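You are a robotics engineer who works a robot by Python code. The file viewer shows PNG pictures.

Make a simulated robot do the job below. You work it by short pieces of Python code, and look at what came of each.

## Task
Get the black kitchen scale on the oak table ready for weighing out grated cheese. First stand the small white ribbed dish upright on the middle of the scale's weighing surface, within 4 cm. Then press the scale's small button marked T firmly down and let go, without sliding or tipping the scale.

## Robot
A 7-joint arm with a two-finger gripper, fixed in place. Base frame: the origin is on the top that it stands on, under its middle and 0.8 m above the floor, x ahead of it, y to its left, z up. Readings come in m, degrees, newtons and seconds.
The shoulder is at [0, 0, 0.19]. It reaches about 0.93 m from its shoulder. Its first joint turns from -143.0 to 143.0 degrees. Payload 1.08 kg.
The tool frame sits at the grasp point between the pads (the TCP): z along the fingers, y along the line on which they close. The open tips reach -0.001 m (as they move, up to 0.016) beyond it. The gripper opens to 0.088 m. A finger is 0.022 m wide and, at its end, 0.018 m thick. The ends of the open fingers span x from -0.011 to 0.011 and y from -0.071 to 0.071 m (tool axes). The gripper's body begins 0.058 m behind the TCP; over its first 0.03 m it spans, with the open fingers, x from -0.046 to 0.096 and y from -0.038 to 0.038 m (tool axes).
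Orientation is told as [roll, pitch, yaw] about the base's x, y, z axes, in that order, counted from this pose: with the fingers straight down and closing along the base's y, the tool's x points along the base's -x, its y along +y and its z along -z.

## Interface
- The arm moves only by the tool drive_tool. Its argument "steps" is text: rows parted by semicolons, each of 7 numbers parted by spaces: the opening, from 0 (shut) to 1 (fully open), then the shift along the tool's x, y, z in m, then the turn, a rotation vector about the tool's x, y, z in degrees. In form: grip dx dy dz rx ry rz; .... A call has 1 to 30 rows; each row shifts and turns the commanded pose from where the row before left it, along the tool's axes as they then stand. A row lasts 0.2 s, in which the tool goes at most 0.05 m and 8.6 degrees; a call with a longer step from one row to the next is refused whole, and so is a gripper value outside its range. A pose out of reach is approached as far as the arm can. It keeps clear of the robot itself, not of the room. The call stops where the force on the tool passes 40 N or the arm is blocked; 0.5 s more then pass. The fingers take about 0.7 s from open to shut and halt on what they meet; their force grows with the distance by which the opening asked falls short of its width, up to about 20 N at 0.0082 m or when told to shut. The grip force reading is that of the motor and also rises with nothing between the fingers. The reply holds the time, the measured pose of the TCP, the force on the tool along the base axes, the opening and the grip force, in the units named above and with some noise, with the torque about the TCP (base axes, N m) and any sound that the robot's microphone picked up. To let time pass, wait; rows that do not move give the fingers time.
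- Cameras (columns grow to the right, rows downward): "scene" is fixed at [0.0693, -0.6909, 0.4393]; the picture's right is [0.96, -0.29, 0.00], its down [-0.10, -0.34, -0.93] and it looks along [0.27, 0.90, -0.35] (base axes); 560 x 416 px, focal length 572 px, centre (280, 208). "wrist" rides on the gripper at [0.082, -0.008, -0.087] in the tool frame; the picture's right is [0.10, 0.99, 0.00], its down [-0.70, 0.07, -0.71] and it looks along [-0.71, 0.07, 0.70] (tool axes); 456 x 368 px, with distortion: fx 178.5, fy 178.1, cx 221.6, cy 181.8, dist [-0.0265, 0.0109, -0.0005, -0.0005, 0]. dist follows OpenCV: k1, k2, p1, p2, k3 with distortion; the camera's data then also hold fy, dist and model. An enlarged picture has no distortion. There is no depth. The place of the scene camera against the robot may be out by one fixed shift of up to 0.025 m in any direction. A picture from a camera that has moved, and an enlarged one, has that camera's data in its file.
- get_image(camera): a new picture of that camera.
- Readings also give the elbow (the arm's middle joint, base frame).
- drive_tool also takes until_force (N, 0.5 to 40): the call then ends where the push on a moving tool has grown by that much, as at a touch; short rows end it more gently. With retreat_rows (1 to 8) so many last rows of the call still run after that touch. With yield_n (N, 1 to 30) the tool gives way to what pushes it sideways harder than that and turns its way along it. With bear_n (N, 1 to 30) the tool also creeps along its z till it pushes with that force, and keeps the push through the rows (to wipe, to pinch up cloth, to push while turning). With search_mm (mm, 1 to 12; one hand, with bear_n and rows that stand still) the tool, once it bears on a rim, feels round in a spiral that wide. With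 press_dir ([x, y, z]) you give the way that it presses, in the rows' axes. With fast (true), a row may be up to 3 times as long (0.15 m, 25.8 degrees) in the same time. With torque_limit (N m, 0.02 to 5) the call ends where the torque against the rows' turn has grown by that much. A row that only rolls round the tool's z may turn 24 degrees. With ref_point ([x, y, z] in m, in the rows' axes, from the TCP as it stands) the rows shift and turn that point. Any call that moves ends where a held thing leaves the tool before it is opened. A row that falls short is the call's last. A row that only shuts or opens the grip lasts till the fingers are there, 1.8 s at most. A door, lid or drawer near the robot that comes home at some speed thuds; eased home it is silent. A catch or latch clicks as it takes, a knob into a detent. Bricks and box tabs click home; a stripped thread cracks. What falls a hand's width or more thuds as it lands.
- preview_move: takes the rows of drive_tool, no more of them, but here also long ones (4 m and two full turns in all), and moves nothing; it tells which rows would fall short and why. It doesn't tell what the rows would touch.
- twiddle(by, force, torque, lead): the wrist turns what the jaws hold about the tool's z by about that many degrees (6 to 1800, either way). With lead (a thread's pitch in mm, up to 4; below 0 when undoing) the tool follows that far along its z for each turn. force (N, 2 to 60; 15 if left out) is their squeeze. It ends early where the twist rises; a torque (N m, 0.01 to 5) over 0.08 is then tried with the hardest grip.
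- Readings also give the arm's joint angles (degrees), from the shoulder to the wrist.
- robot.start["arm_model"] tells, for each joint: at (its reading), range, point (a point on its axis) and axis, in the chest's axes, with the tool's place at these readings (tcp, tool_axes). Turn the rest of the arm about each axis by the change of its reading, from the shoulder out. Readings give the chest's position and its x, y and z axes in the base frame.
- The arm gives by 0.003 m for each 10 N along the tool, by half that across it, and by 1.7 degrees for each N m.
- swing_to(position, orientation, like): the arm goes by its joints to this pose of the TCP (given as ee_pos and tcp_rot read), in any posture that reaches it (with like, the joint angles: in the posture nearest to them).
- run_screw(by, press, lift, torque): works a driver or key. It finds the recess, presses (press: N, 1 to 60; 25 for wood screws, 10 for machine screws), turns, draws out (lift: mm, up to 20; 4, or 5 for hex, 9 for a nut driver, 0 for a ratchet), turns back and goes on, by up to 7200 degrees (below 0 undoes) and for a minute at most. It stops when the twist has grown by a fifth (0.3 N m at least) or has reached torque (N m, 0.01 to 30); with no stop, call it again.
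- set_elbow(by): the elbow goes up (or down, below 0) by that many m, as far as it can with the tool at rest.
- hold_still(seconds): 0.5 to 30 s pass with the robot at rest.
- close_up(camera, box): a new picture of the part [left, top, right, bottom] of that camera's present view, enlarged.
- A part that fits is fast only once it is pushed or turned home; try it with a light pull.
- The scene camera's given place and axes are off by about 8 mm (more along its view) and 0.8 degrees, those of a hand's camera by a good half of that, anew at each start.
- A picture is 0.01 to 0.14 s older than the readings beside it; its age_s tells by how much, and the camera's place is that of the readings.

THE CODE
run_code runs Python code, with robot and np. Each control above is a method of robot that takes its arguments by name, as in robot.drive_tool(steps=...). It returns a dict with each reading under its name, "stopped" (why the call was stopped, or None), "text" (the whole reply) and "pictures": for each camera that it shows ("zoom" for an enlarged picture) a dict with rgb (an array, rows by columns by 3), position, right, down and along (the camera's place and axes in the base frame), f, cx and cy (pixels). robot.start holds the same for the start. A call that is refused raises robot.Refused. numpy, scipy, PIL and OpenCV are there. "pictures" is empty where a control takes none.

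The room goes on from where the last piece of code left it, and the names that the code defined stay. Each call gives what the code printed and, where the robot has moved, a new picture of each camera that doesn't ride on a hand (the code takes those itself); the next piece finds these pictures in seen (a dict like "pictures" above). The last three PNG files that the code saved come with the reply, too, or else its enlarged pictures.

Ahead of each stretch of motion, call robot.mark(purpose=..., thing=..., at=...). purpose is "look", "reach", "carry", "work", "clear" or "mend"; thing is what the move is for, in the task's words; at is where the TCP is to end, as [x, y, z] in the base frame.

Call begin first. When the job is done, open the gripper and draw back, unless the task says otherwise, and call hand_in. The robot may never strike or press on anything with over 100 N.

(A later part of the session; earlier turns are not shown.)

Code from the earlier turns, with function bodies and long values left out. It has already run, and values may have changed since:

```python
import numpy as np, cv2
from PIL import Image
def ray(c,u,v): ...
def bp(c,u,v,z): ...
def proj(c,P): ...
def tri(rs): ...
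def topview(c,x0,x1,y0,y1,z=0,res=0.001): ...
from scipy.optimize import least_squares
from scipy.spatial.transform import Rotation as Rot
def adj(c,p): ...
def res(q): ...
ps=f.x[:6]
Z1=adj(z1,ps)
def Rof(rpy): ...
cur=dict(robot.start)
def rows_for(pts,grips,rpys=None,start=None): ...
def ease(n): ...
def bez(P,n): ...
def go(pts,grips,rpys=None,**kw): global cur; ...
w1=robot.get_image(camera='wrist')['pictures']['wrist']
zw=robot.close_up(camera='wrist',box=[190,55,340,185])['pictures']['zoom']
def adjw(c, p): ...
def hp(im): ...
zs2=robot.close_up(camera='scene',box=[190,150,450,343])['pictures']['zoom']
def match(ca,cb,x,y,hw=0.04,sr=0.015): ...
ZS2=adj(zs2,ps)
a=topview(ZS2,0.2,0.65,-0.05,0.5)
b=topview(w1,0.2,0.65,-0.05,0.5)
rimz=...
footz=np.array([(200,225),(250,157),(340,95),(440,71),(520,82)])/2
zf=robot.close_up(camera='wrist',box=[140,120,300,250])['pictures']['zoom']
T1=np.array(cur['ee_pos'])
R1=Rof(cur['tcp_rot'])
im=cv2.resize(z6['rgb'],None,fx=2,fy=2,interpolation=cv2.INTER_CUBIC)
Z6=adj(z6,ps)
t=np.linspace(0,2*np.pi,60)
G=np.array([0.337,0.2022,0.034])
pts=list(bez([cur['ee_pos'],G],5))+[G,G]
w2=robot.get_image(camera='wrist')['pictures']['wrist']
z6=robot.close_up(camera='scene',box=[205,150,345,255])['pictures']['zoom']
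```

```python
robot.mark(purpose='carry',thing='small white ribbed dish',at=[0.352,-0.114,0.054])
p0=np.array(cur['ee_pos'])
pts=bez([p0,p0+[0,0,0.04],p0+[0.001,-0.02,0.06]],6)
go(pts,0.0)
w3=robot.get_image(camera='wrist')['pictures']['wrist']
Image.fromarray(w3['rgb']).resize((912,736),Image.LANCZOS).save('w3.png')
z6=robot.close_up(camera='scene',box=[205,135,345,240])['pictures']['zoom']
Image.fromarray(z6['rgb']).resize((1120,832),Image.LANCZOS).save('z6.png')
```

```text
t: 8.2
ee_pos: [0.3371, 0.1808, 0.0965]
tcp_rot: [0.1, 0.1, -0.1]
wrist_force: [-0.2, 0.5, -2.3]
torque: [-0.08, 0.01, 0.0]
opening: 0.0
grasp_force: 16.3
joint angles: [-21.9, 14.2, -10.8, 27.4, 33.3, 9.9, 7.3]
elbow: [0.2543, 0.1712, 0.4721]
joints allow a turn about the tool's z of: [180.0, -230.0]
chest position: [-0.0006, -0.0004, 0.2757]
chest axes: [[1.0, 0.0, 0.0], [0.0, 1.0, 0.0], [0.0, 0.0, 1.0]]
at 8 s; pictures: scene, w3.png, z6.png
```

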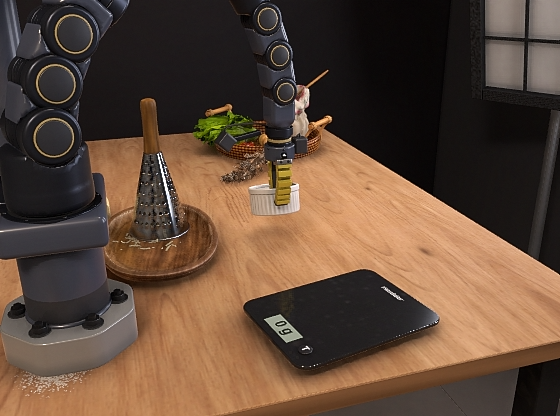

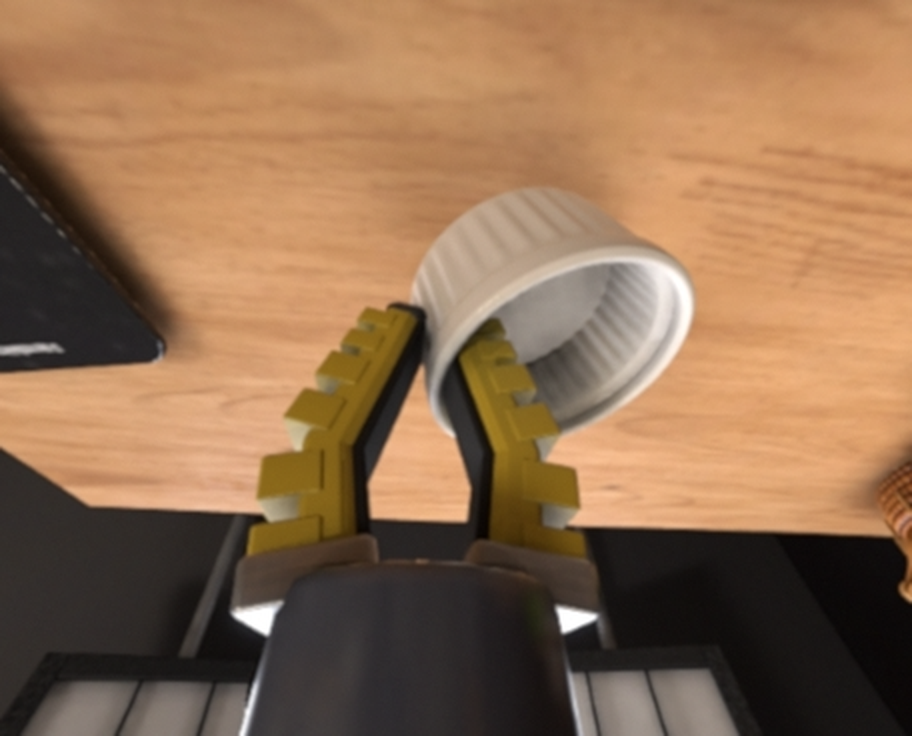

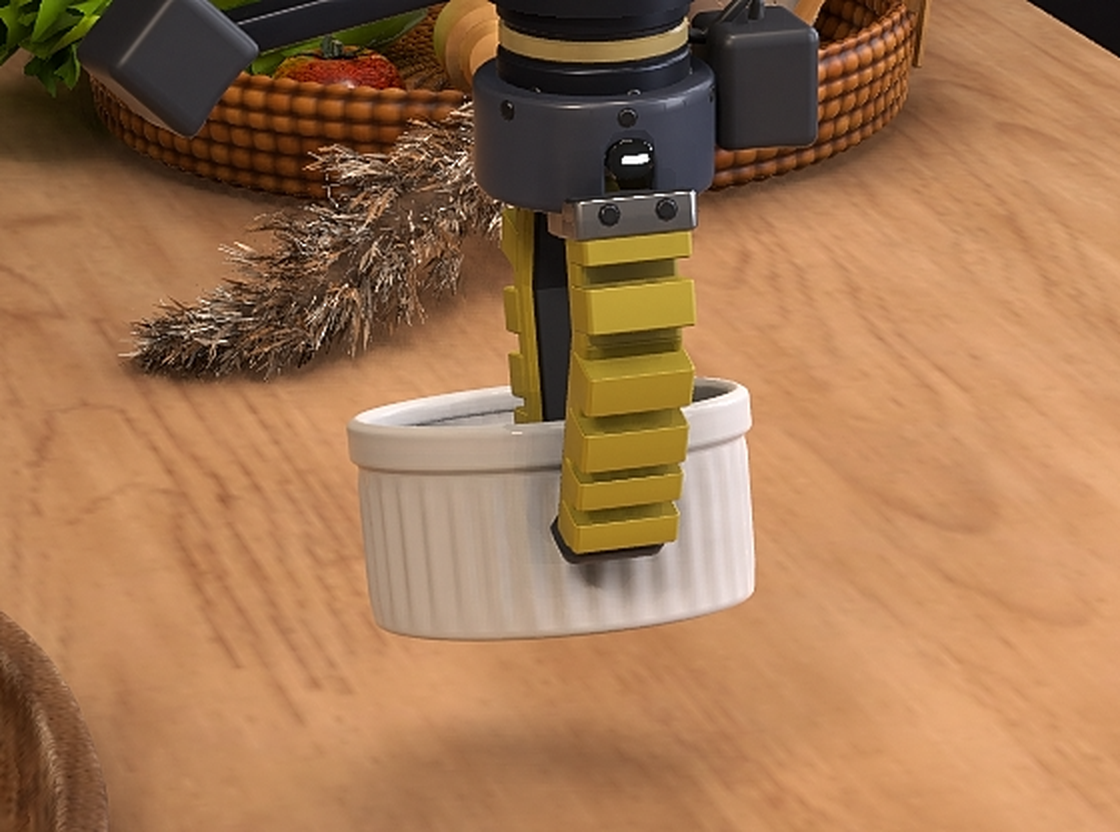

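```python
def circ_pts(c,n,r,N=360):
    a=np.cross(n,[1,0,0]);a/=np.linalg.norm(a);b=np.cross(n,a);t=np.linspace(0,2*np.pi,N,endpoint=False)
    return c+r*(np.outer(np.cos(t),a)+np.outer(np.sin(t),b))
def cres(cam,uvs,c,n,r):
    out=[]
    for uv in uvs:
        o,d=ray(cam,*uv); P=circ_pts(c,n,r,1440)-o
        out.append(np.min(np.linalg.norm(np.cross(P,d),axis=1)))
    return out
def wres(cam,uvs,c,n,r):
    out=[]
    for uv in uvs:
        o,d=ray(cam,*uv); P=o+d*((c-o)@n)/(d@n); out.append(np.linalg.norm(P-c)-r)
    return out
def nvec(q): return Rot.from_euler('xy',q,degrees=True).apply([0,0,1])
# wrist rim outlines before / after lifting
r2=np.array([(415,385),(428,345),(470,305),(540,272),(610,264),(670,274),(710,305),(724,345),(710,385),(670,423),(620,452),(590,460),(450,449),(425,420)])/2
r3=np.array([(425,380),(440,335),(480,295),(540,260),(600,246),(650,252),(683,275),(694,303),(682,345),(650,382),(600,416),(565,432),(450,434),(432,410)])/2
# wrist camera shift from the standing dish
f3=least_squares(lambda q:wres(adj(w2,np.r_[q,0,0,0]),r2,np.array([0.3378,0.2435,0.045]),np.array([0,0,1.]),0.0455),[0,0,0]); print('wrist shift',f3.x,np.abs(f3.fun).max())
dw=np.r_[f3.x,0,0,0]
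Z6=adj(z6,ps)
foot=np.array([(385,630),(430,638),(500,640),(600,634),(690,620),(740,604)])/2
def rr(q):
    n=nvec(q[3:5])
    return np.r_[wres(adj(w3,dw),r3,q[:3],n,0.0455),cres(Z6,[(347/2,425/2),(750/2,390/2)],q[:3],n,0.0452),cres(Z6,foot,q[:3]-0.0445*n,n,0.0415)]
f4=least_squares(rr,[0.337,0.226,0.093,-15,0],x_scale=[.001,.001,.001,1,1]); print(f4.x,f4.fun)
f5=least_squares(lambda q:wres(adj(w3,dw),r3,q[:3],nvec(q[3:5]),0.0455),[0.337,0.226,0.093,-15,0],x_scale=[.001,.001,.001,1,1]); print(f5.x,np.abs(f5.fun).max())
print('corner/logo from wrist',bp(adj(w3,dw),15,175,0.016),bp(adj(w3,dw),80,178,0.016),tri([ray(adj(w3,dw),31,174.5),ray(Z1,390,127)]))
```

```text
wrist shift [ 0.0011  0.005  -0.008 ] 0.000997482335594095
[  0.3389   0.2265   0.0933 -11.6362   0.7359] [-0.0005  0.0009  0.0007  0.0008  0.0004 -0.0003 -0.0004  0.0003  0.0009
  0.0003 -0.0009 -0.0005  0.     -0.0015  0.0008  0.0024  0.0001  0.0001
  0.0004  0.0006  0.0004  0.0013]
[  0.3389   0.2267   0.0926 -10.891    0.7461] 0.0010828244359605
corner/logo from wrist [ 0.4306 -0.059   0.016 ] [0.4277 0.019  0.016 ] (array([ 0.4264, -0.0375,  0.0169]), [np.float64(0.00016672886336644433), np.float64(0.00016672886336640592)])
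at 8 s; pictures: none, as the robot has not moved
```

```python
PL=np.array([0.351,-0.118,0.0547])
robot.mark(purpose='carry',thing='small white ribbed dish',at=PL.tolist())
p0=np.array(cur['ee_pos']); n=14
pts=bez([p0,(0.342,0.05,0.115),(0.351,-0.118,0.125),PL+[0,0,0.013]],n)
rp=[(12.5*e,0,0) for e in ease(n)]
print(robot.preview_move(steps=rows_for(list(pts)+[PL],[0]*(n+1),rp+[rp[-1]]))['text'])
go(pts,0.0,rp)
w4=robot.get_image(camera='wrist')['pictures']['wrist']
Image.fromarray(w4['rgb']).resize((912,736),Image.LANCZOS).save('w4.png')
z7=robot.close_up(camera='scene',box=[230,220,450,385])['pictures']['zoom']
Image.fromarray(z7['rgb']).resize((1120,832),Image.LANCZOS).save('z7.png')
```

```text
every row is in reach
t: 11.3
ee_pos: [0.3518, -0.115, 0.0661]
tcp_rot: [12.3, -0.1, 0.1]
wrist_force: [0.7, -0.1, -1.5]
torque: [-0.09, 0.01, -0.02]
opening: 0.0
grasp_force: 16.5
joint angles: [21.8, 16.4, 5.4, 27.0, 7.8, 9.5, -36.9]
elbow: [0.2889, -0.1474, 0.4472]
joints allow a turn about the tool's z of: [230.0, -170.0]
chest position: [-0.0006, -0.0004, 0.2757]
chest axes: [[1.0, 0.0, 0.0], [0.0, 1.0, 0.0], [0.0, 0.0, 1.0]]
at 11 s; pictures: scene, w4.png, z7.png
```

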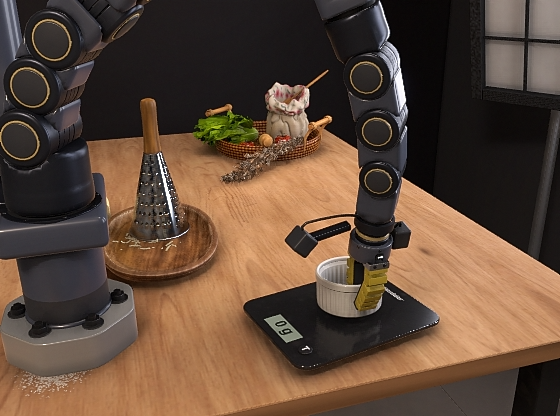

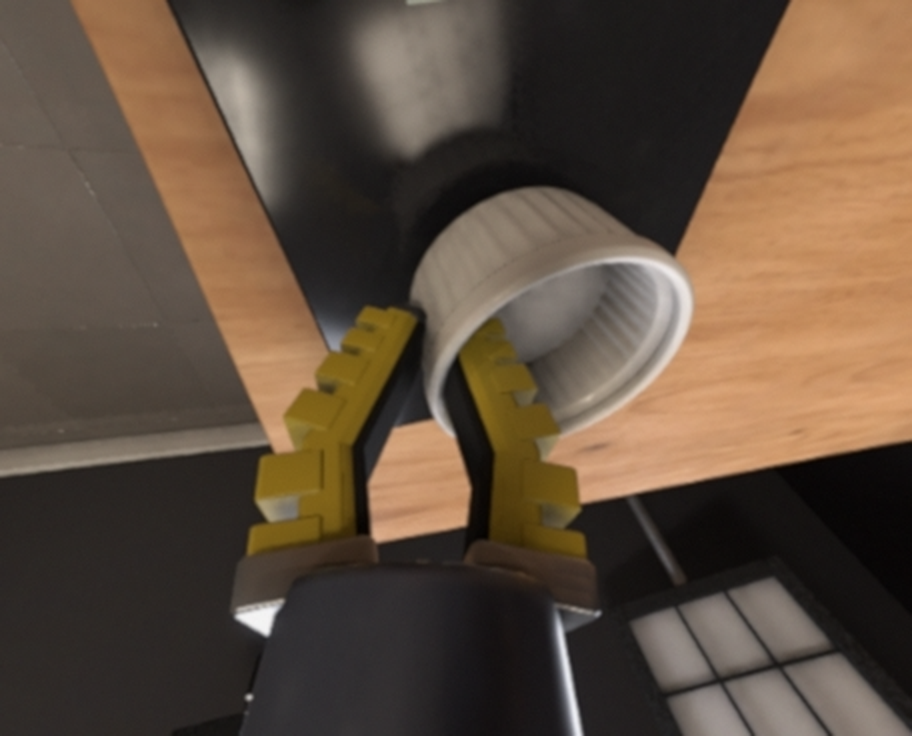

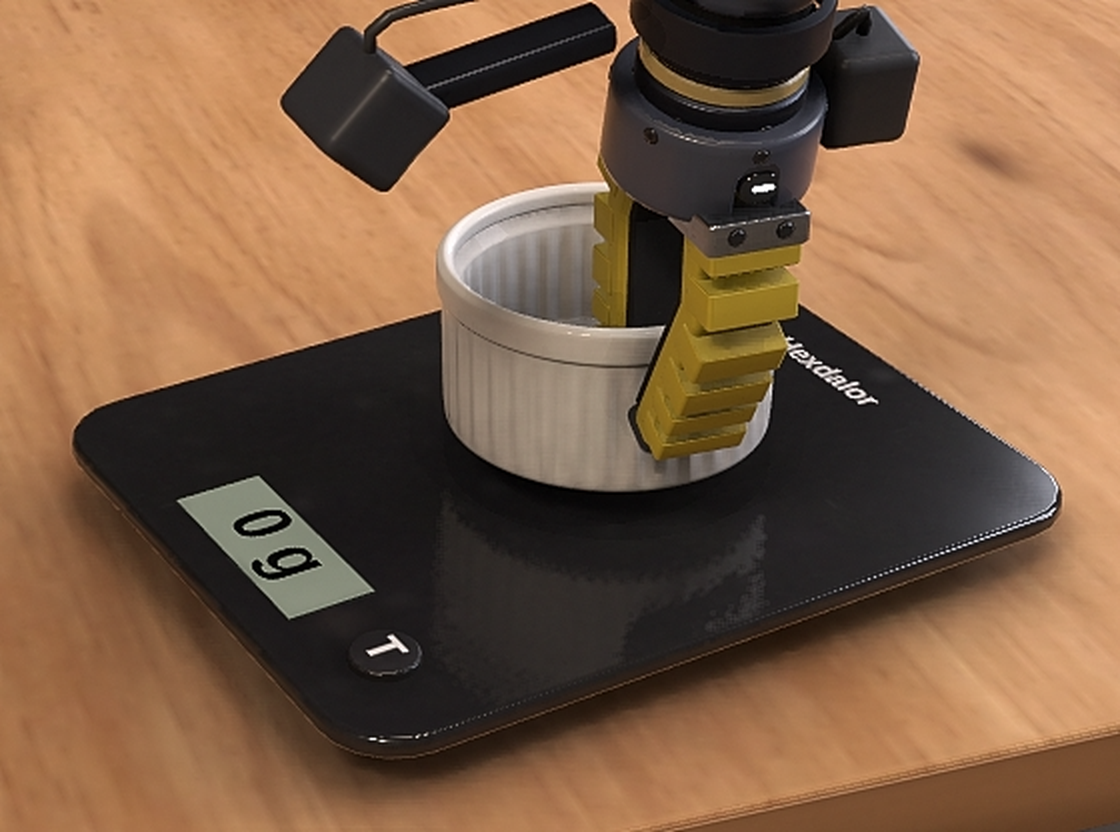

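```python
p0=np.array(cur['ee_pos'])
pts=[p0+[0,-0.0015,-0.004],p0+[0,-0.002,-0.007]]+[p0+[0,-0.002,-0.007-0.002*k] for k in range(1,7)]
go(pts,0.0,[tuple(cur['tcp_rot'])]*len(pts),until_force=2.5)
z7=robot.close_up(camera='scene',box=[230,220,450,385])['pictures']['zoom']
Image.fromarray(z7['rgb']).resize((1120,832),Image.LANCZOS).save('z7.png')
w5=robot.get_image(camera='wrist')['pictures']['wrist']
Image.fromarray(w5['rgb']).resize((912,736),Image.LANCZOS).save('w5.png')
```

```text
t: 13.1
ee_pos: [0.3518, -0.1179, 0.0543]
tcp_rot: [12.4, -0.1, 0.1]
wrist_force: [0.5, -0.3, -1.5]
torque: [-0.05, 0.0, -0.01]
opening: 0.0
grasp_force: 15.9
joint angles: [21.7, 17.1, 5.9, 26.8, 7.4, 9.1, -37.4]
elbow: [0.2901, -0.158, 0.4369]
joints allow a turn about the tool's z of: [230.0, -160.0]
chest position: [-0.0006, -0.0004, 0.2757]
chest axes: [[1.0, 0.0, 0.0], [0.0, 1.0, 0.0], [0.0, 0.0, 1.0]]
stopped in row 7: the force on the tool changed by as much as was asked; the commanded pose now lies on the row's line, as far along as the tool got
at 13 s; pictures: scene, z7.png, w5.png
```

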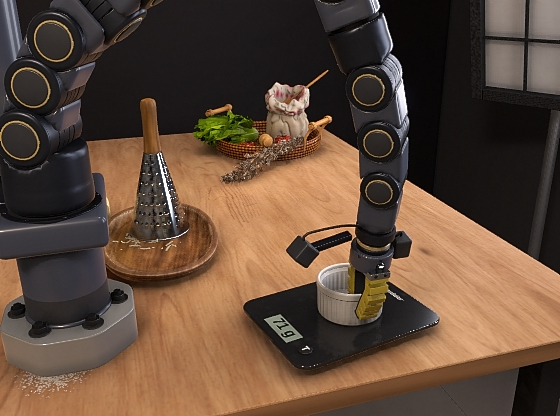

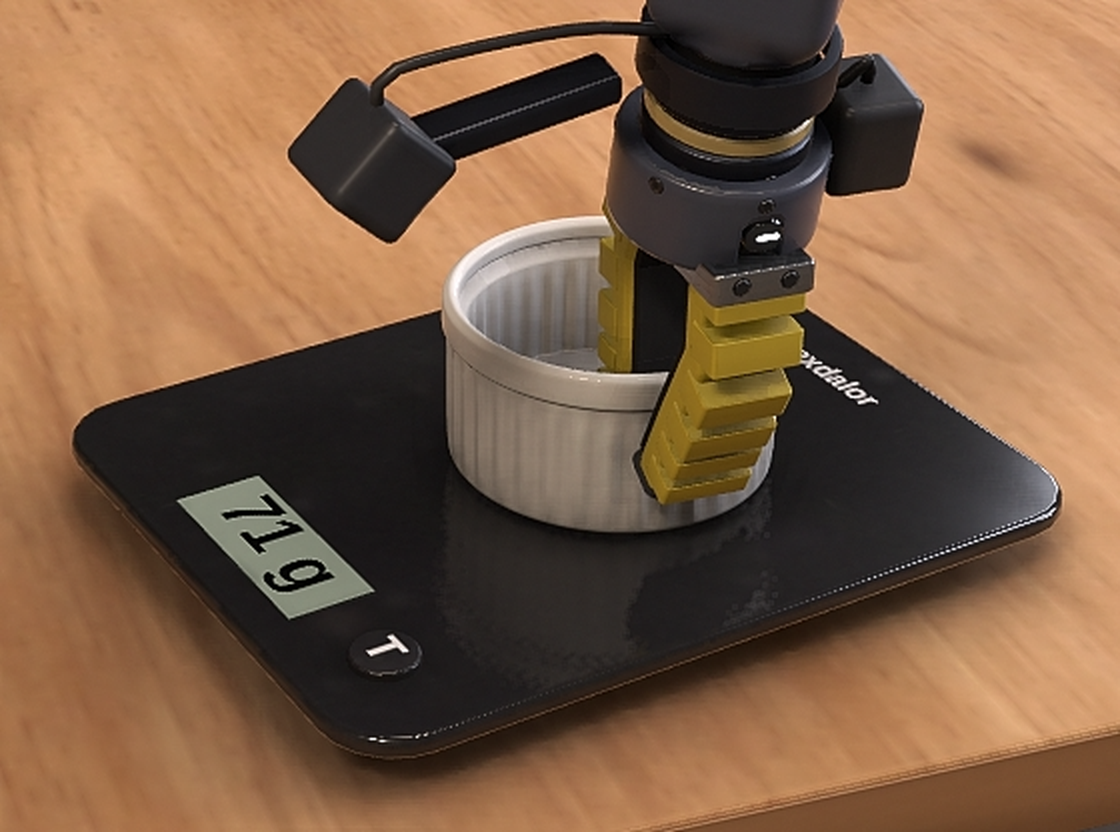

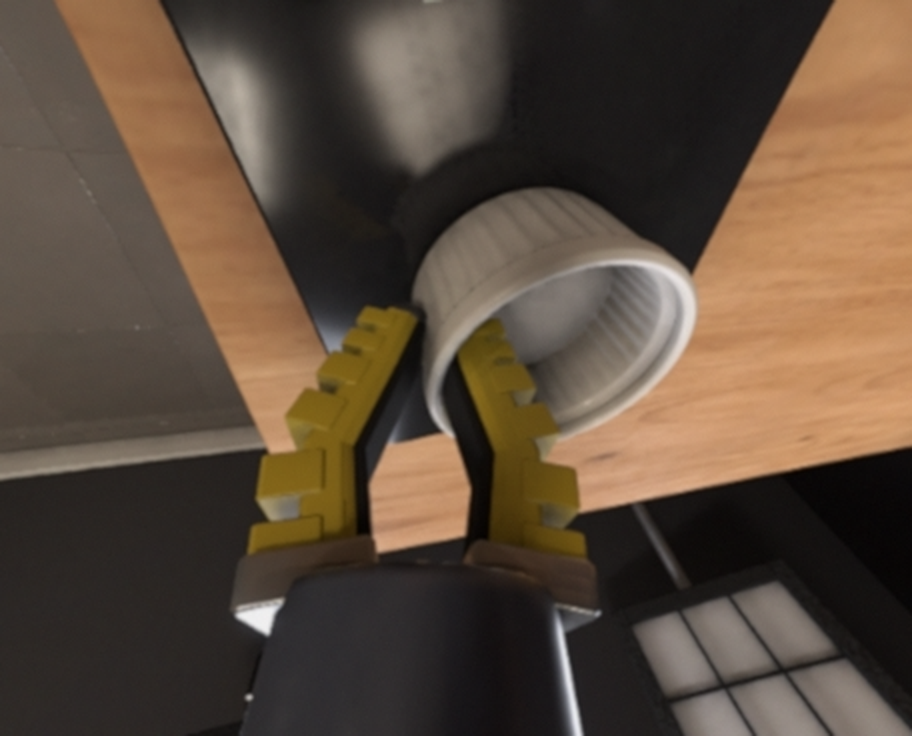

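```python
p0=np.array(cur['ee_pos']); r0=tuple(cur['tcp_rot'])
up=p0+[0,-0.002,0.046]
robot.mark(purpose='clear',thing='small white ribbed dish',at=up.tolist())
pts=[p0,p0]+list(bez([p0,up],4))
go(pts,[0.18,0.42,0.42,0.42,0.42,0.42],[r0]*6)
H=np.array([0.269,-0.143,0.058])
robot.mark(purpose='reach',thing='button marked T',at=H.tolist())
p0=np.array(cur['ee_pos']); r0=np.array(cur['tcp_rot']); n=7
pts=bez([p0,(0.30,-0.14,0.108),(0.269,-0.143,0.10),H],n)
go(pts,[0.35,0.25,0.15,0.05,0,0,0],[tuple(r0*(1-e)) for e in ease(n)])
z7=robot.close_up(camera='scene',box=[230,220,450,385])['pictures']['zoom']
Image.fromarray(z7['rgb']).resize((1120,832),Image.LANCZOS).save('z7.png')
z8=robot.close_up(camera='scene',box=[255,295,348,365])['pictures']['zoom']
Image.fromarray(z8['rgb']).resize((1120,832),Image.LANCZOS).save('z8.png')
w6=robot.get_image(camera='wrist')['pictures']['wrist']
Image.fromarray(w6['rgb']).resize((912,736),Image.LANCZOS).save('w6.png')
```

```text
t: 15.1
ee_pos: [0.3527, -0.1191, 0.1008]
tcp_rot: [12.4, -0.1, 0.1]
wrist_force: [-0.3, -0.3, -0.6]
torque: [0.02, 0.0, -0.02]
opening: 0.0383
grasp_force: 3.6
joint angles: [22.8, 14.6, 4.6, 27.0, 7.5, 11.3, -35.5]
elbow: [0.2781, -0.1464, 0.4749]
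joints allow a turn about the tool's z of: [230.0, -170.0]
chest position: [-0.0006, -0.0004, 0.2757]
chest axes: [[1.0, 0.0, 0.0], [0.0, 1.0, 0.0], [0.0, 0.0, 1.0]]
t: 17.0
ee_pos: [0.2696, -0.1443, 0.059]
tcp_rot: [0.3, 0.0, 0.0]
wrist_force: [-0.3, 0.2, 0.4]
torque: [-0.01, 0.02, 0.0]
opening: 0.0001
grasp_force: 11.2
joint angles: [28.3, 14.0, -0.1, 33.4, 5.8, 1.4, -33.9]
elbow: [0.2614, -0.1387, 0.4528]
joints allow a turn about the tool's z of: [270.0, -210.0]
chest position: [-0.0006, -0.0004, 0.2757]
chest axes: [[1.0, 0.0, 0.0], [0.0, 1.0, 0.0], [0.0, 0.0, 1.0]]
at 17 s; pictures: scene, z7.png, z8.png, w6.png
```

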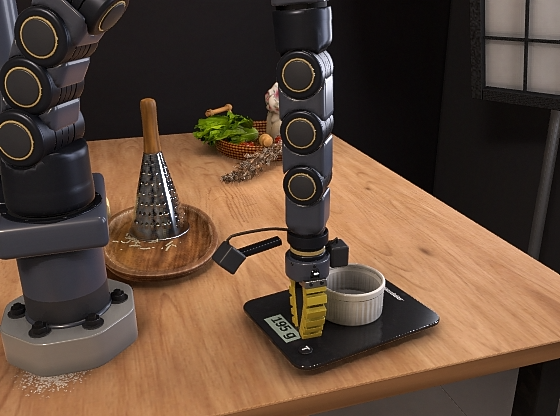

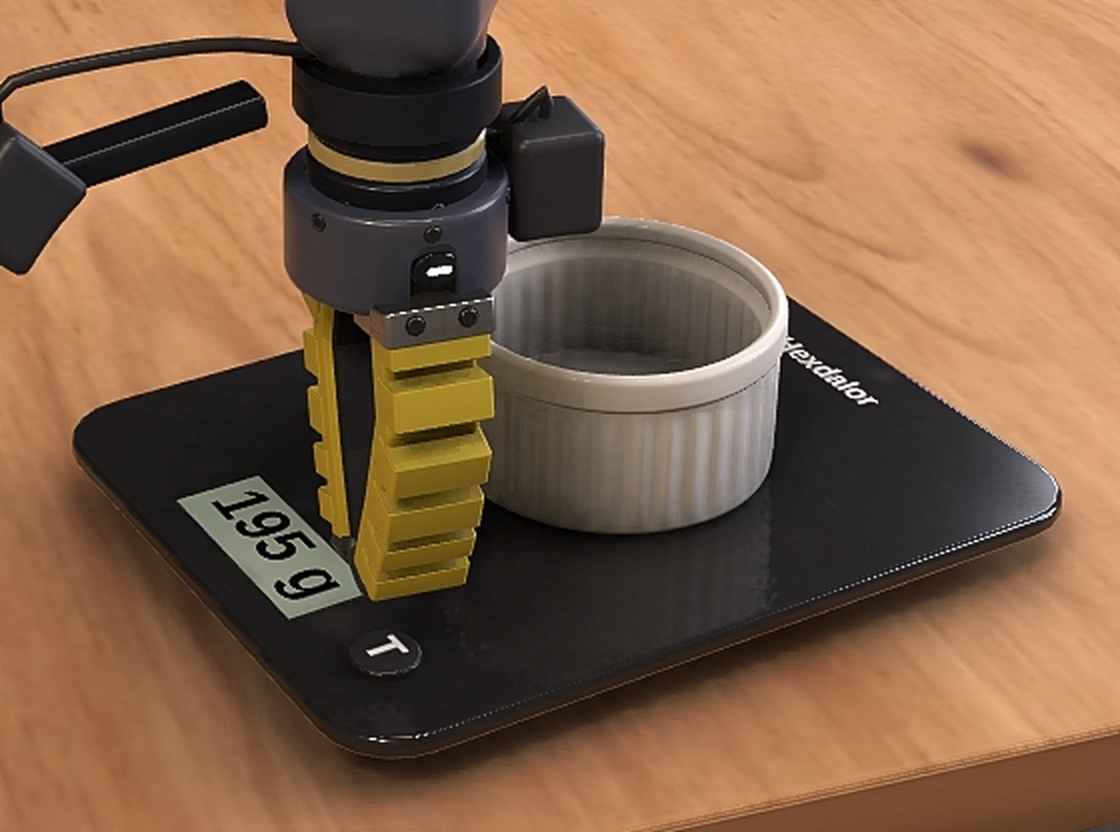

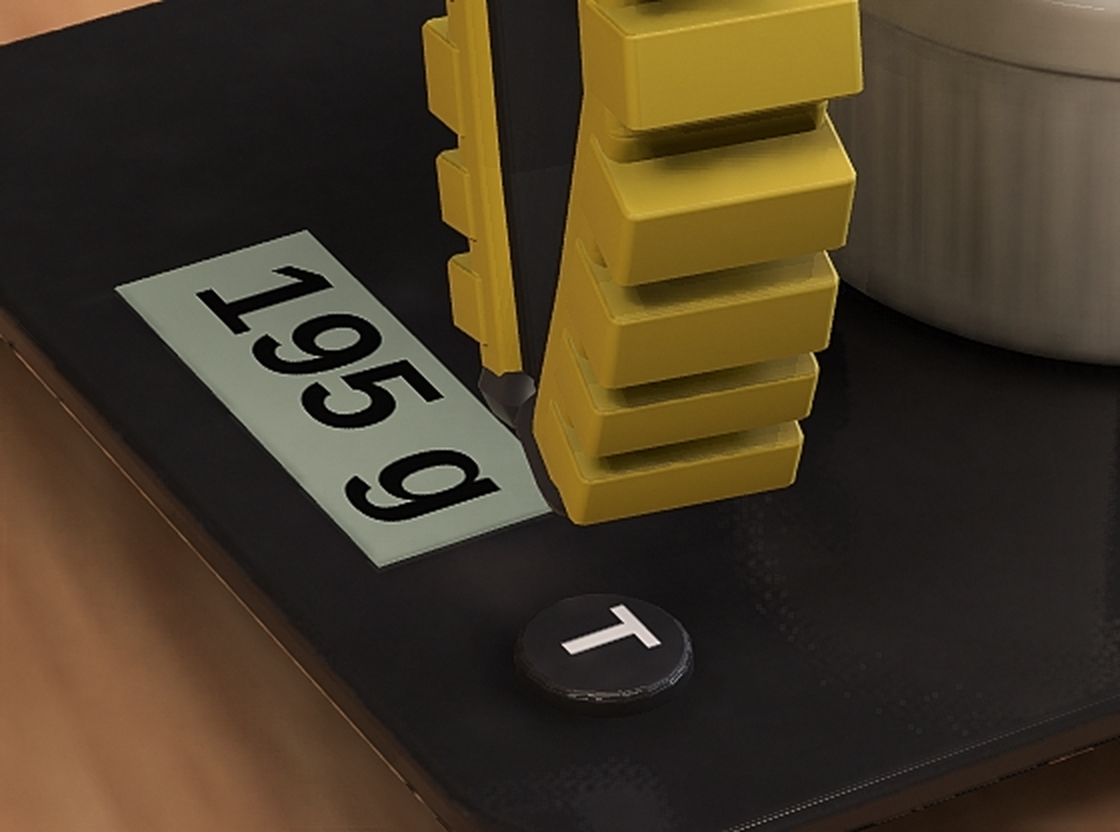

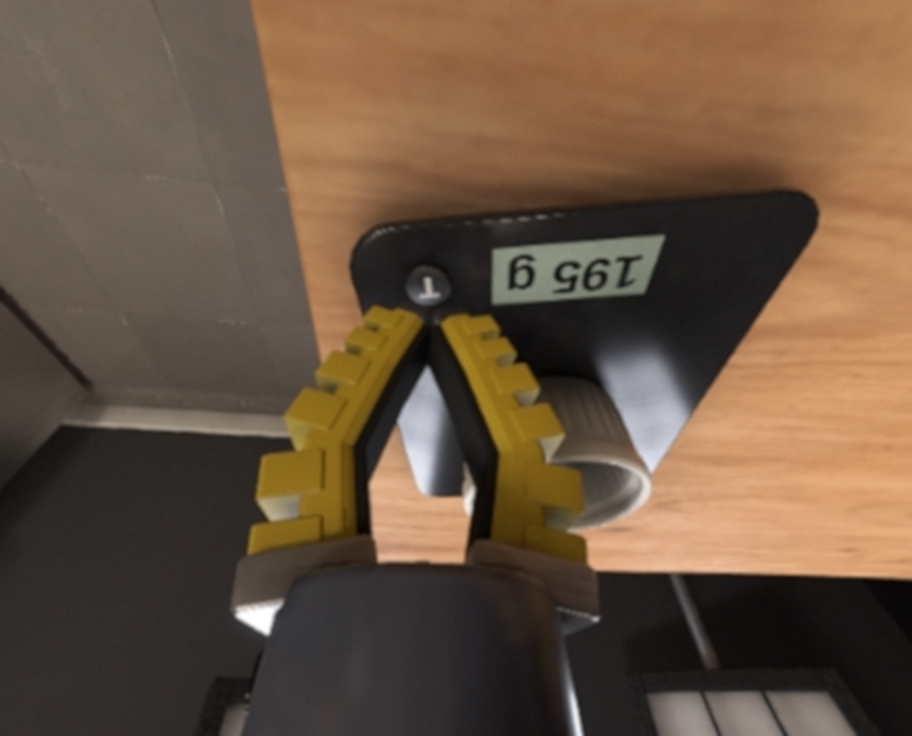

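```python
zt=robot.close_up(camera='wrist',box=[175,120,255,185])['pictures']['zoom']
T2=np.array(cur['ee_pos']);R2=Rof(cur['tcp_rot'])
Z8=adj(z8,ps); W6=adj(w6,dw)
print('button',tri([ray(Z8,604/2,644/2),ray(W6,428/2,286.5/2)]),'raw',tri([ray(Z8,604/2,644/2),ray(w6,428/2,286.5/2)]))
for a,b in [((116,288),(665,235)),((307,230),(646,294)),((381,567),(492,249))]:
    print('display',tri([ray(Z8,a[0]/2,a[1]/2),ray(W6,b[0]/2,b[1]/2)]))
print('rib corner',tri([ray(Z8,582/2,525/2),ray(W6,372/2,307/2)])[0]-T2)
print('tip meet',tri([ray(Z8,522/2,425/2),ray(W6,432/2,318/2)])[0]-T2)
im=cv2.resize(zt['rgb'],None,fx=2,fy=2,interpolation=cv2.INTER_CUBIC)
im=(255*(im/255.)**0.6).astype(np.uint8)
for dy in (-0.01,0,0.01):
    p=proj(adj(zt,dw),T2+R2@[0.011,dy,0.015])[0]*2
    cv2.circle(im,tuple(int(round(q)) for q in p),3,(0,255,0),-1)
Image.fromarray(im).save('zt.png')
im=cv2.resize(z8['rgb'],None,fx=2,fy=2,interpolation=cv2.INTER_CUBIC)
im=(255*(im/255.)**0.6).astype(np.uint8)
for dy in (-0.01,0,0.01):
  for dx in (-0.011,0.011):
    p=proj(Z8,T2+R2@[dx,dy,0.015])[0]*2
    cv2.circle(im,tuple(int(round(q)) for q in p),3,(0,255,0),-1)
Image.fromarray(im).save('z8.png')
Z7=adj(z7,ps)
rim=np.array([(787,310),(760,262),(700,228),(620,216),(540,228)])/2
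P=np.array([bp(Z7,*p,0.061)[:2] for p in rim]); 
foot=np.array([(500,512),(560,528),(620,533),(700,521),(750,497)])/2
Pf=np.array([bp(Z7,*p,0.0175)[:2] for p in foot])
print(least_squares(lambda q:np.linalg.norm(P-q,axis=1)-0.0452,[0.35,-0.07]).x,least_squares(lambda q:np.linalg.norm(Pf-q,axis=1)-0.042,[0.35,-0.07]).x)
```

```text
button (array([ 0.2675, -0.1459,  0.0183]), [np.float64(0.0006541928384626686), np.float64(0.0006541928384627125)]) raw (array([ 0.2668, -0.1509,  0.0231]), [np.float64(0.000800476989718894), np.float64(0.0008004769897188962)])
display (array([ 0.24  , -0.0605,  0.0135]), [np.float64(0.0011674429231848865), np.float64(0.001167442923184832)])
display (array([ 0.2651, -0.0539,  0.0127]), [np.float64(0.00039216268027756674), np.float64(0.00039216268027758865)])
display (array([ 0.2508, -0.1235,  0.0161]), [np.float64(0.0009921305505302264), np.float64(0.0009921305505302565)])
rib corner [-0.0109 -0.0193 -0.013 ]
tip meet [-0.0096 -0.0001 -0.0131]
[ 0.3596 -0.0717] [ 0.3552 -0.0752]
at 17 s; pictures: zt.png, z8.png
```

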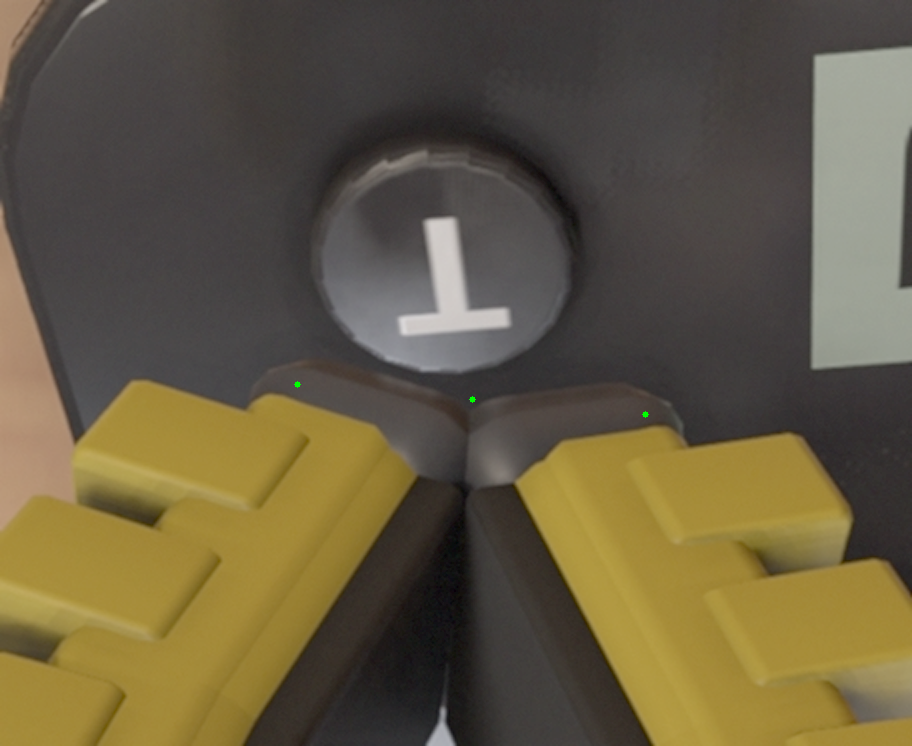

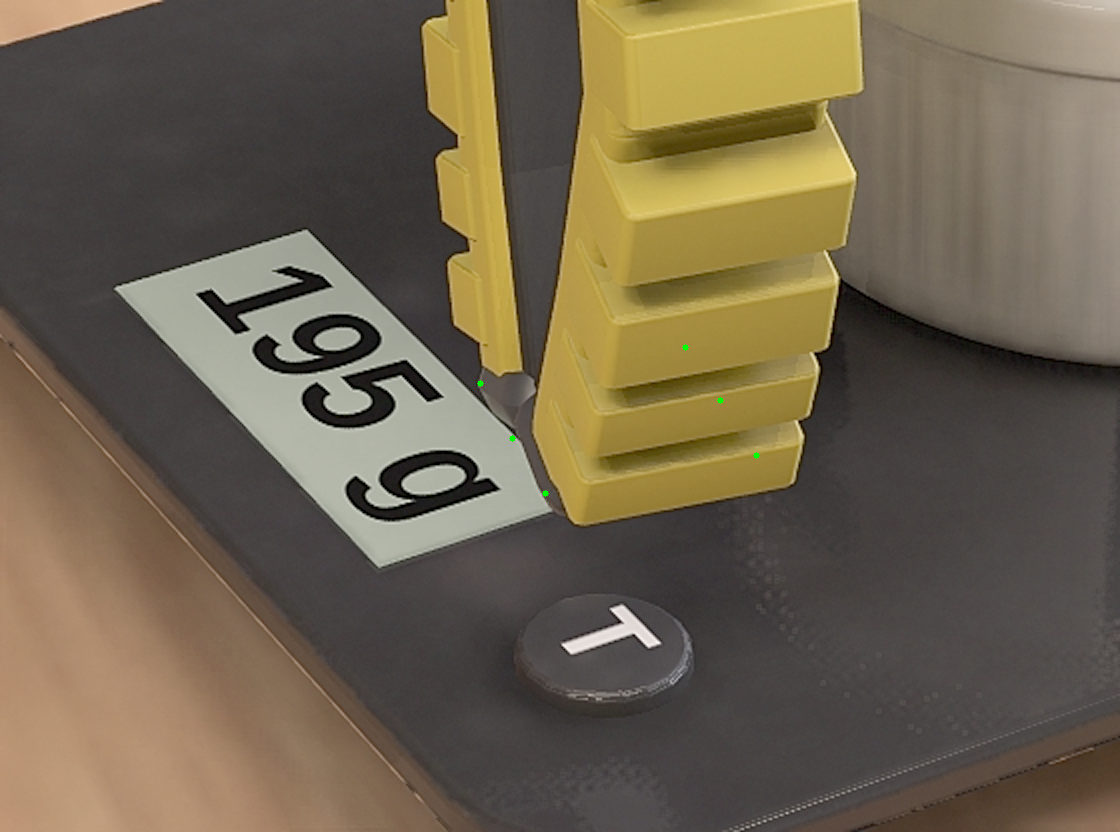

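```python
B=np.array([0.268,-0.1387,0.0395])
robot.mark(purpose='work',thing='button marked T',at=[0.268,-0.1387,0.031])
p0=np.array(cur['ee_pos']); r0=np.array(cur['tcp_rot']); r1=np.array([5.,0,0])
pts=[p0+(B-p0)*[a,a,b] for a,b in ((0.4,0.25),(0.8,0.55),(1,0.85),(1,1))]
rp=[tuple(r0+(r1-r0)*a) for a in (0.4,0.8,1,1)]
pts+=[B-[0,0,0.001*k] for k in range(1,15)]
e=pts[-1]
pts+=[e,e+[0,0,0.006],e+[0,0,0.018],e+[0,0,0.03]]
rp+=[tuple(r1)]*(len(pts)-len(rp))
go(pts,0.0,rp,until_force=8,retreat_rows=4)
z7=robot.close_up(camera='scene',box=[230,220,450,385])['pictures']['zoom']
Image.fromarray(z7['rgb']).resize((1120,832),Image.LANCZOS).save('z7.png')
w7=robot.get_image(camera='wrist')['pictures']['wrist']
Image.fromarray(w7['rgb']).resize((912,736),Image.LANCZOS).save('w7.png')
```

```text
t: 21.6
ee_pos: [0.2681, -0.1367, 0.0642]
tcp_rot: [4.6, -0.1, 0.0]
wrist_force: [0.5, 0.2, 0.0]
torque: [-0.01, 0.01, 0.01]
opening: 0.0001
grasp_force: 11.2
joint angles: [29.9, 13.8, 2.4, 33.2, 3.1, 2.7, -36.1]
elbow: [0.2492, -0.1574, 0.4615]
joints allow a turn about the tool's z of: [260.0, -200.0]
a touch in row 14; it went on from row 19
chest position: [-0.0006, -0.0004, 0.2757]
chest axes: [[1.0, 0.0, 0.0], [0.0, 1.0, 0.0], [0.0, 0.0, 1.0]]
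heard: click
at 22 s; pictures: scene, z7.png, w7.png
```

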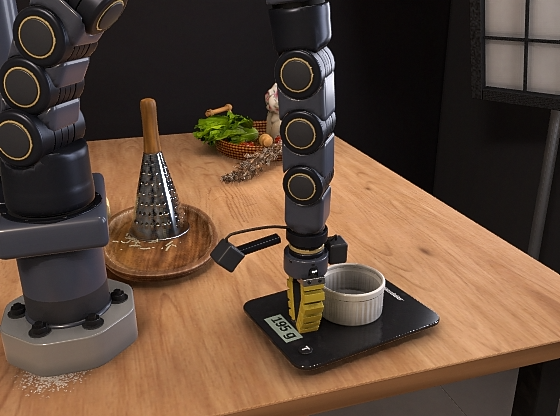

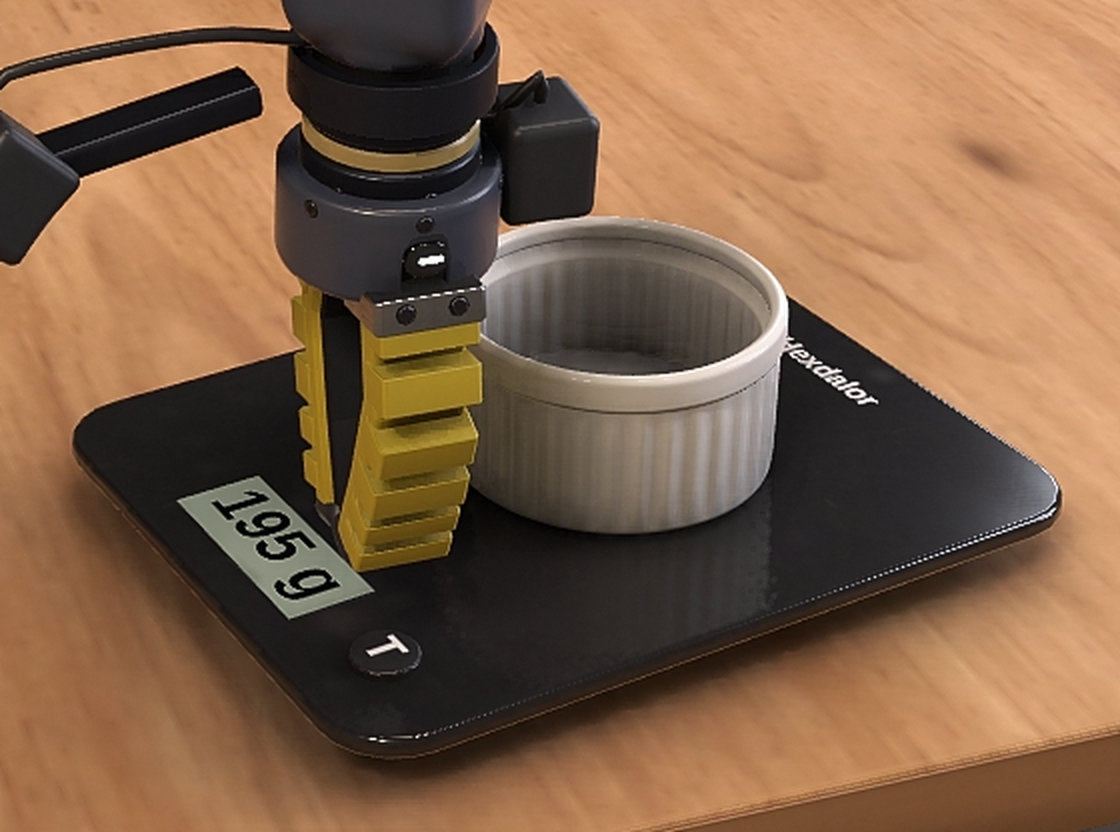

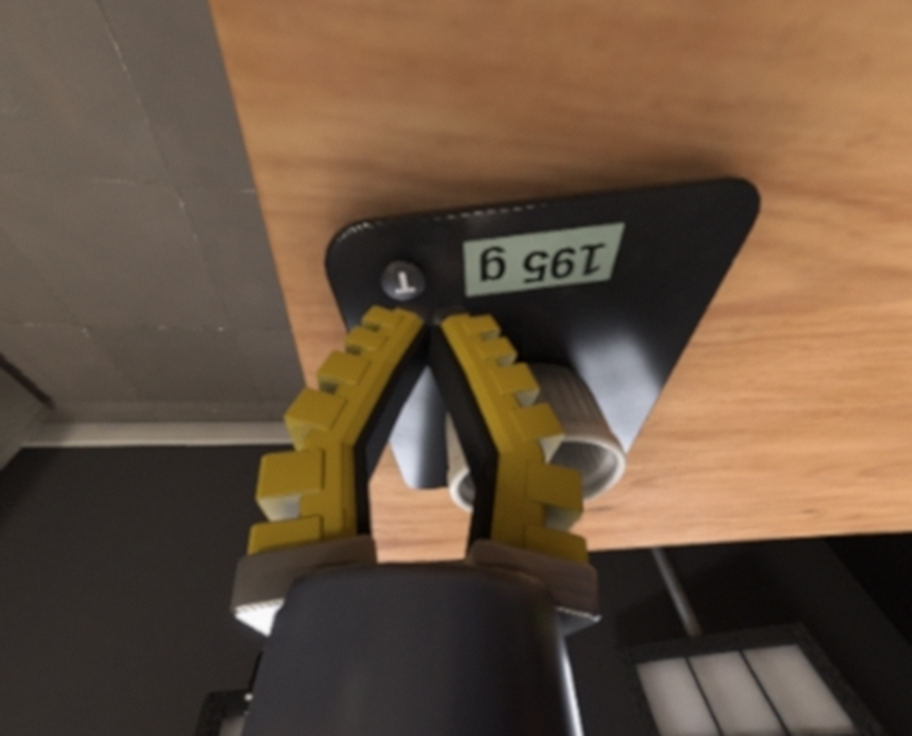

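```python
cur=robot.hold_still(seconds=1.5); print(cur['text'])
z7=robot.close_up(camera='scene',box=[230,220,450,385])['pictures']['zoom']
Image.fromarray(z7['rgb']).resize((1120,832),Image.LANCZOS).save('z7.png')
```

```text
t: 23.1
ee_pos: [0.2679, -0.1367, 0.0638]
tcp_rot: [4.6, -0.1, 0.0]
wrist_force: [-0.2, -0.5, 0.0]
mean force: [-0.19, 0.04, -0.08]
torque: [0.02, 0.04, -0.01]
opening: 0.0001
grasp_force: 11.2
joint angles: [29.9, 13.8, 2.4, 33.2, 3.0, 2.7, -36.2]
elbow: [0.2496, -0.1588, 0.4585]
chest position: [-0.0006, -0.0004, 0.2757]
chest axes: [[1.0, 0.0, 0.0], [0.0, 1.0, 0.0], [0.0, 0.0, 1.0]]
at 23 s; pictures: scene, z7.png
```

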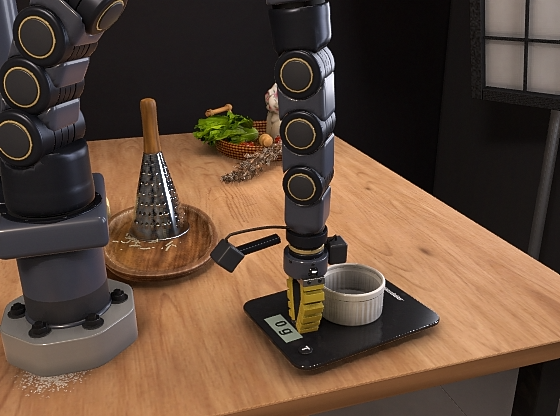

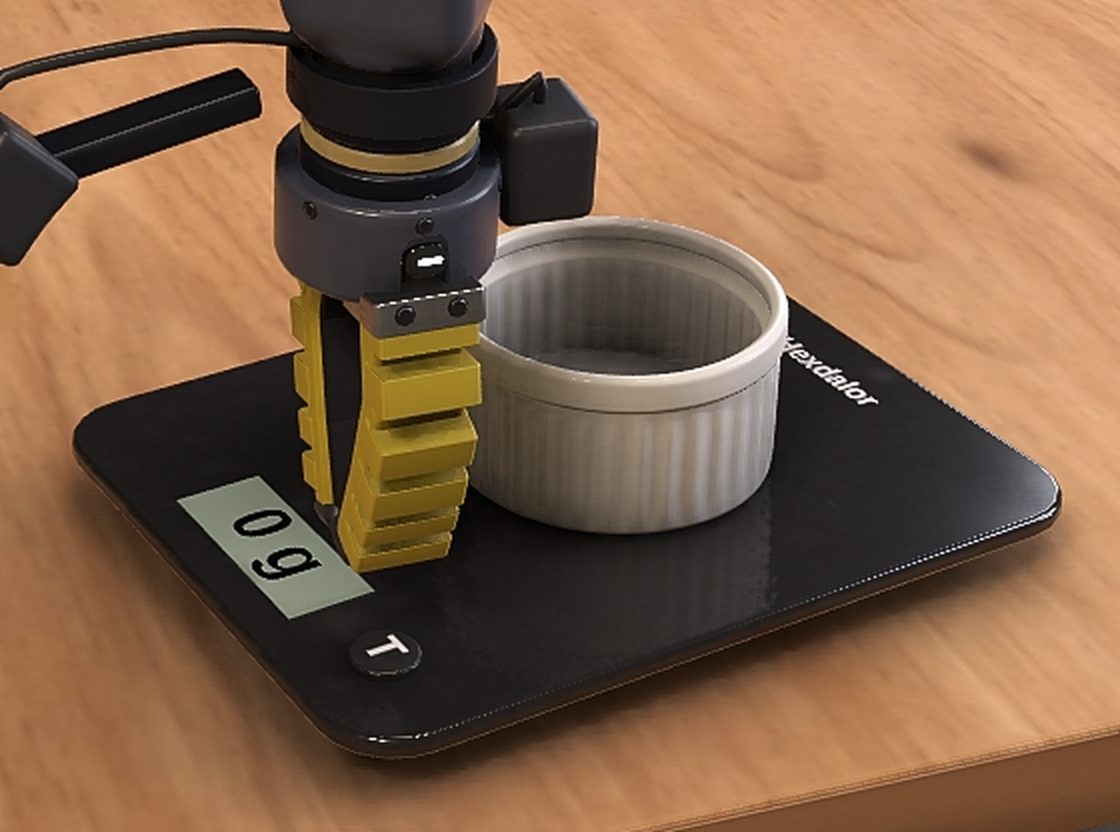

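```python
E=np.array([0.29,-0.19,0.21])
robot.mark(purpose='clear',thing='black kitchen scale',at=E.tolist())
p0=np.array(cur['ee_pos']); r0=np.array(cur['tcp_rot']); n=7
pts=bez([p0,p0+[0,-0.005,0.08],E],n)
rp=[tuple(r0*(1-e)) for e in ease(n)]
gr=[0,0.1,0.35,0.65,0.9,1,1]
t=robot.preview_move(steps=rows_for(pts,gr,rp))['text']; print(t)
if 'every row is in reach' in t:
    go(pts,gr,rp)
z9=robot.close_up(camera='scene',box=[230,220,450,385])['pictures']['zoom']
Image.fromarray(z9['rgb']).resize((1120,832),Image.LANCZOS).save('z9.png')
Z9=adj(z9,ps)
Image.fromarray(cv2.resize(topview(Z9,0.19,0.5,-0.22,0.07,z=0.016),None,fx=2,fy=2)).save('tv.png')
C=np.mean([bp(Z1,*p,0.016) for p in [(25,170),(345,72),(548,206),(185,337)]],0)
Pf=np.array([bp(Z9,*p,0.0175)[:2] for p in foot])
D=least_squares(lambda q:np.linalg.norm(Pf-q,axis=1)-0.042,[0.35,-0.07]).x
print('plate centre',C,'dish',D,'off',np.linalg.norm(C[:2]-D))
```

```text
every row is in reach
t: 24.7
ee_pos: [0.2897, -0.1926, 0.209]
tcp_rot: [0.0, 0.1, 0.0]
wrist_force: [0.1, 0.4, 0.8]
torque: [-0.06, 0.02, 0.02]
opening: 0.0879
grasp_force: 0.0
joint angles: [33.9, 7.2, -0.7, 29.0, 1.9, 14.2, -34.8]
elbow: [0.1965, -0.1248, 0.568]
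joints allow a turn about the tool's z of: [240.0, -170.0]
chest position: [-0.0006, -0.0004, 0.2757]
chest axes: [[1.0, 0.0, 0.0], [0.0, 1.0, 0.0], [0.0, 0.0, 1.0]]
plate centre [ 0.3424 -0.0753  0.016 ] dish [ 0.3552 -0.0752] off 0.012770473015919086
at 25 s; pictures: scene, z9.png, tv.png
```

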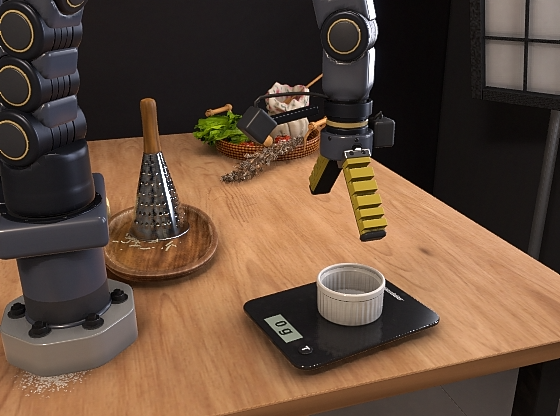

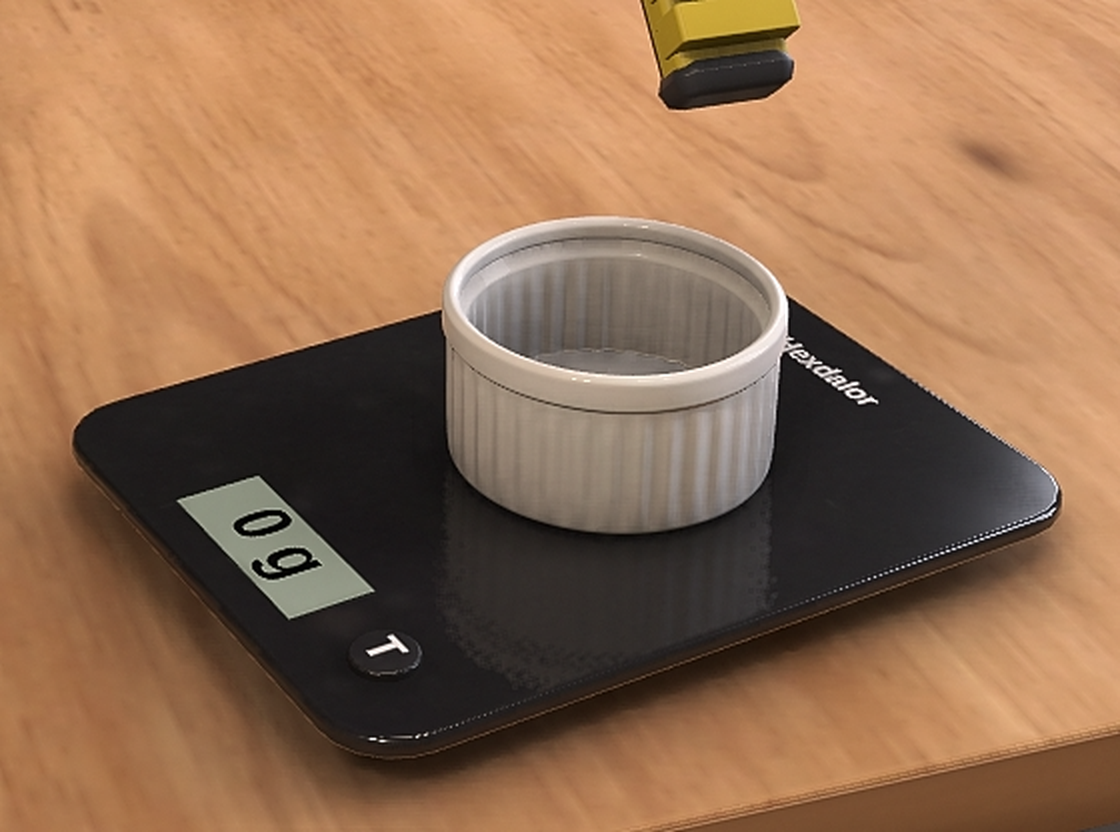

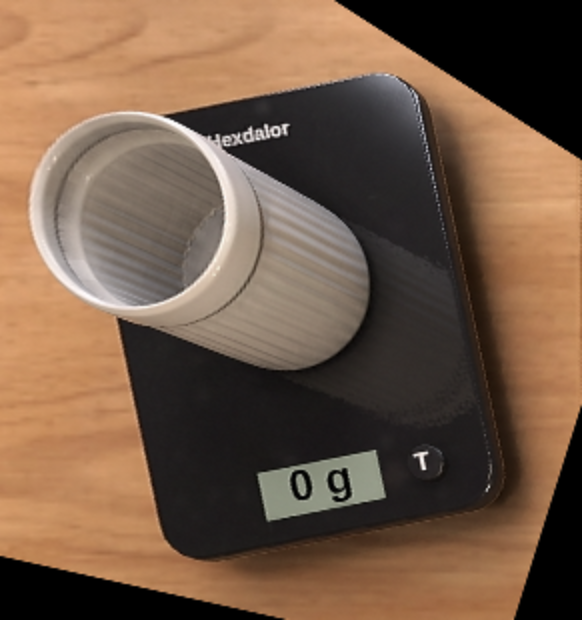

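Request:
hand_in()

```text
Handed in.
```

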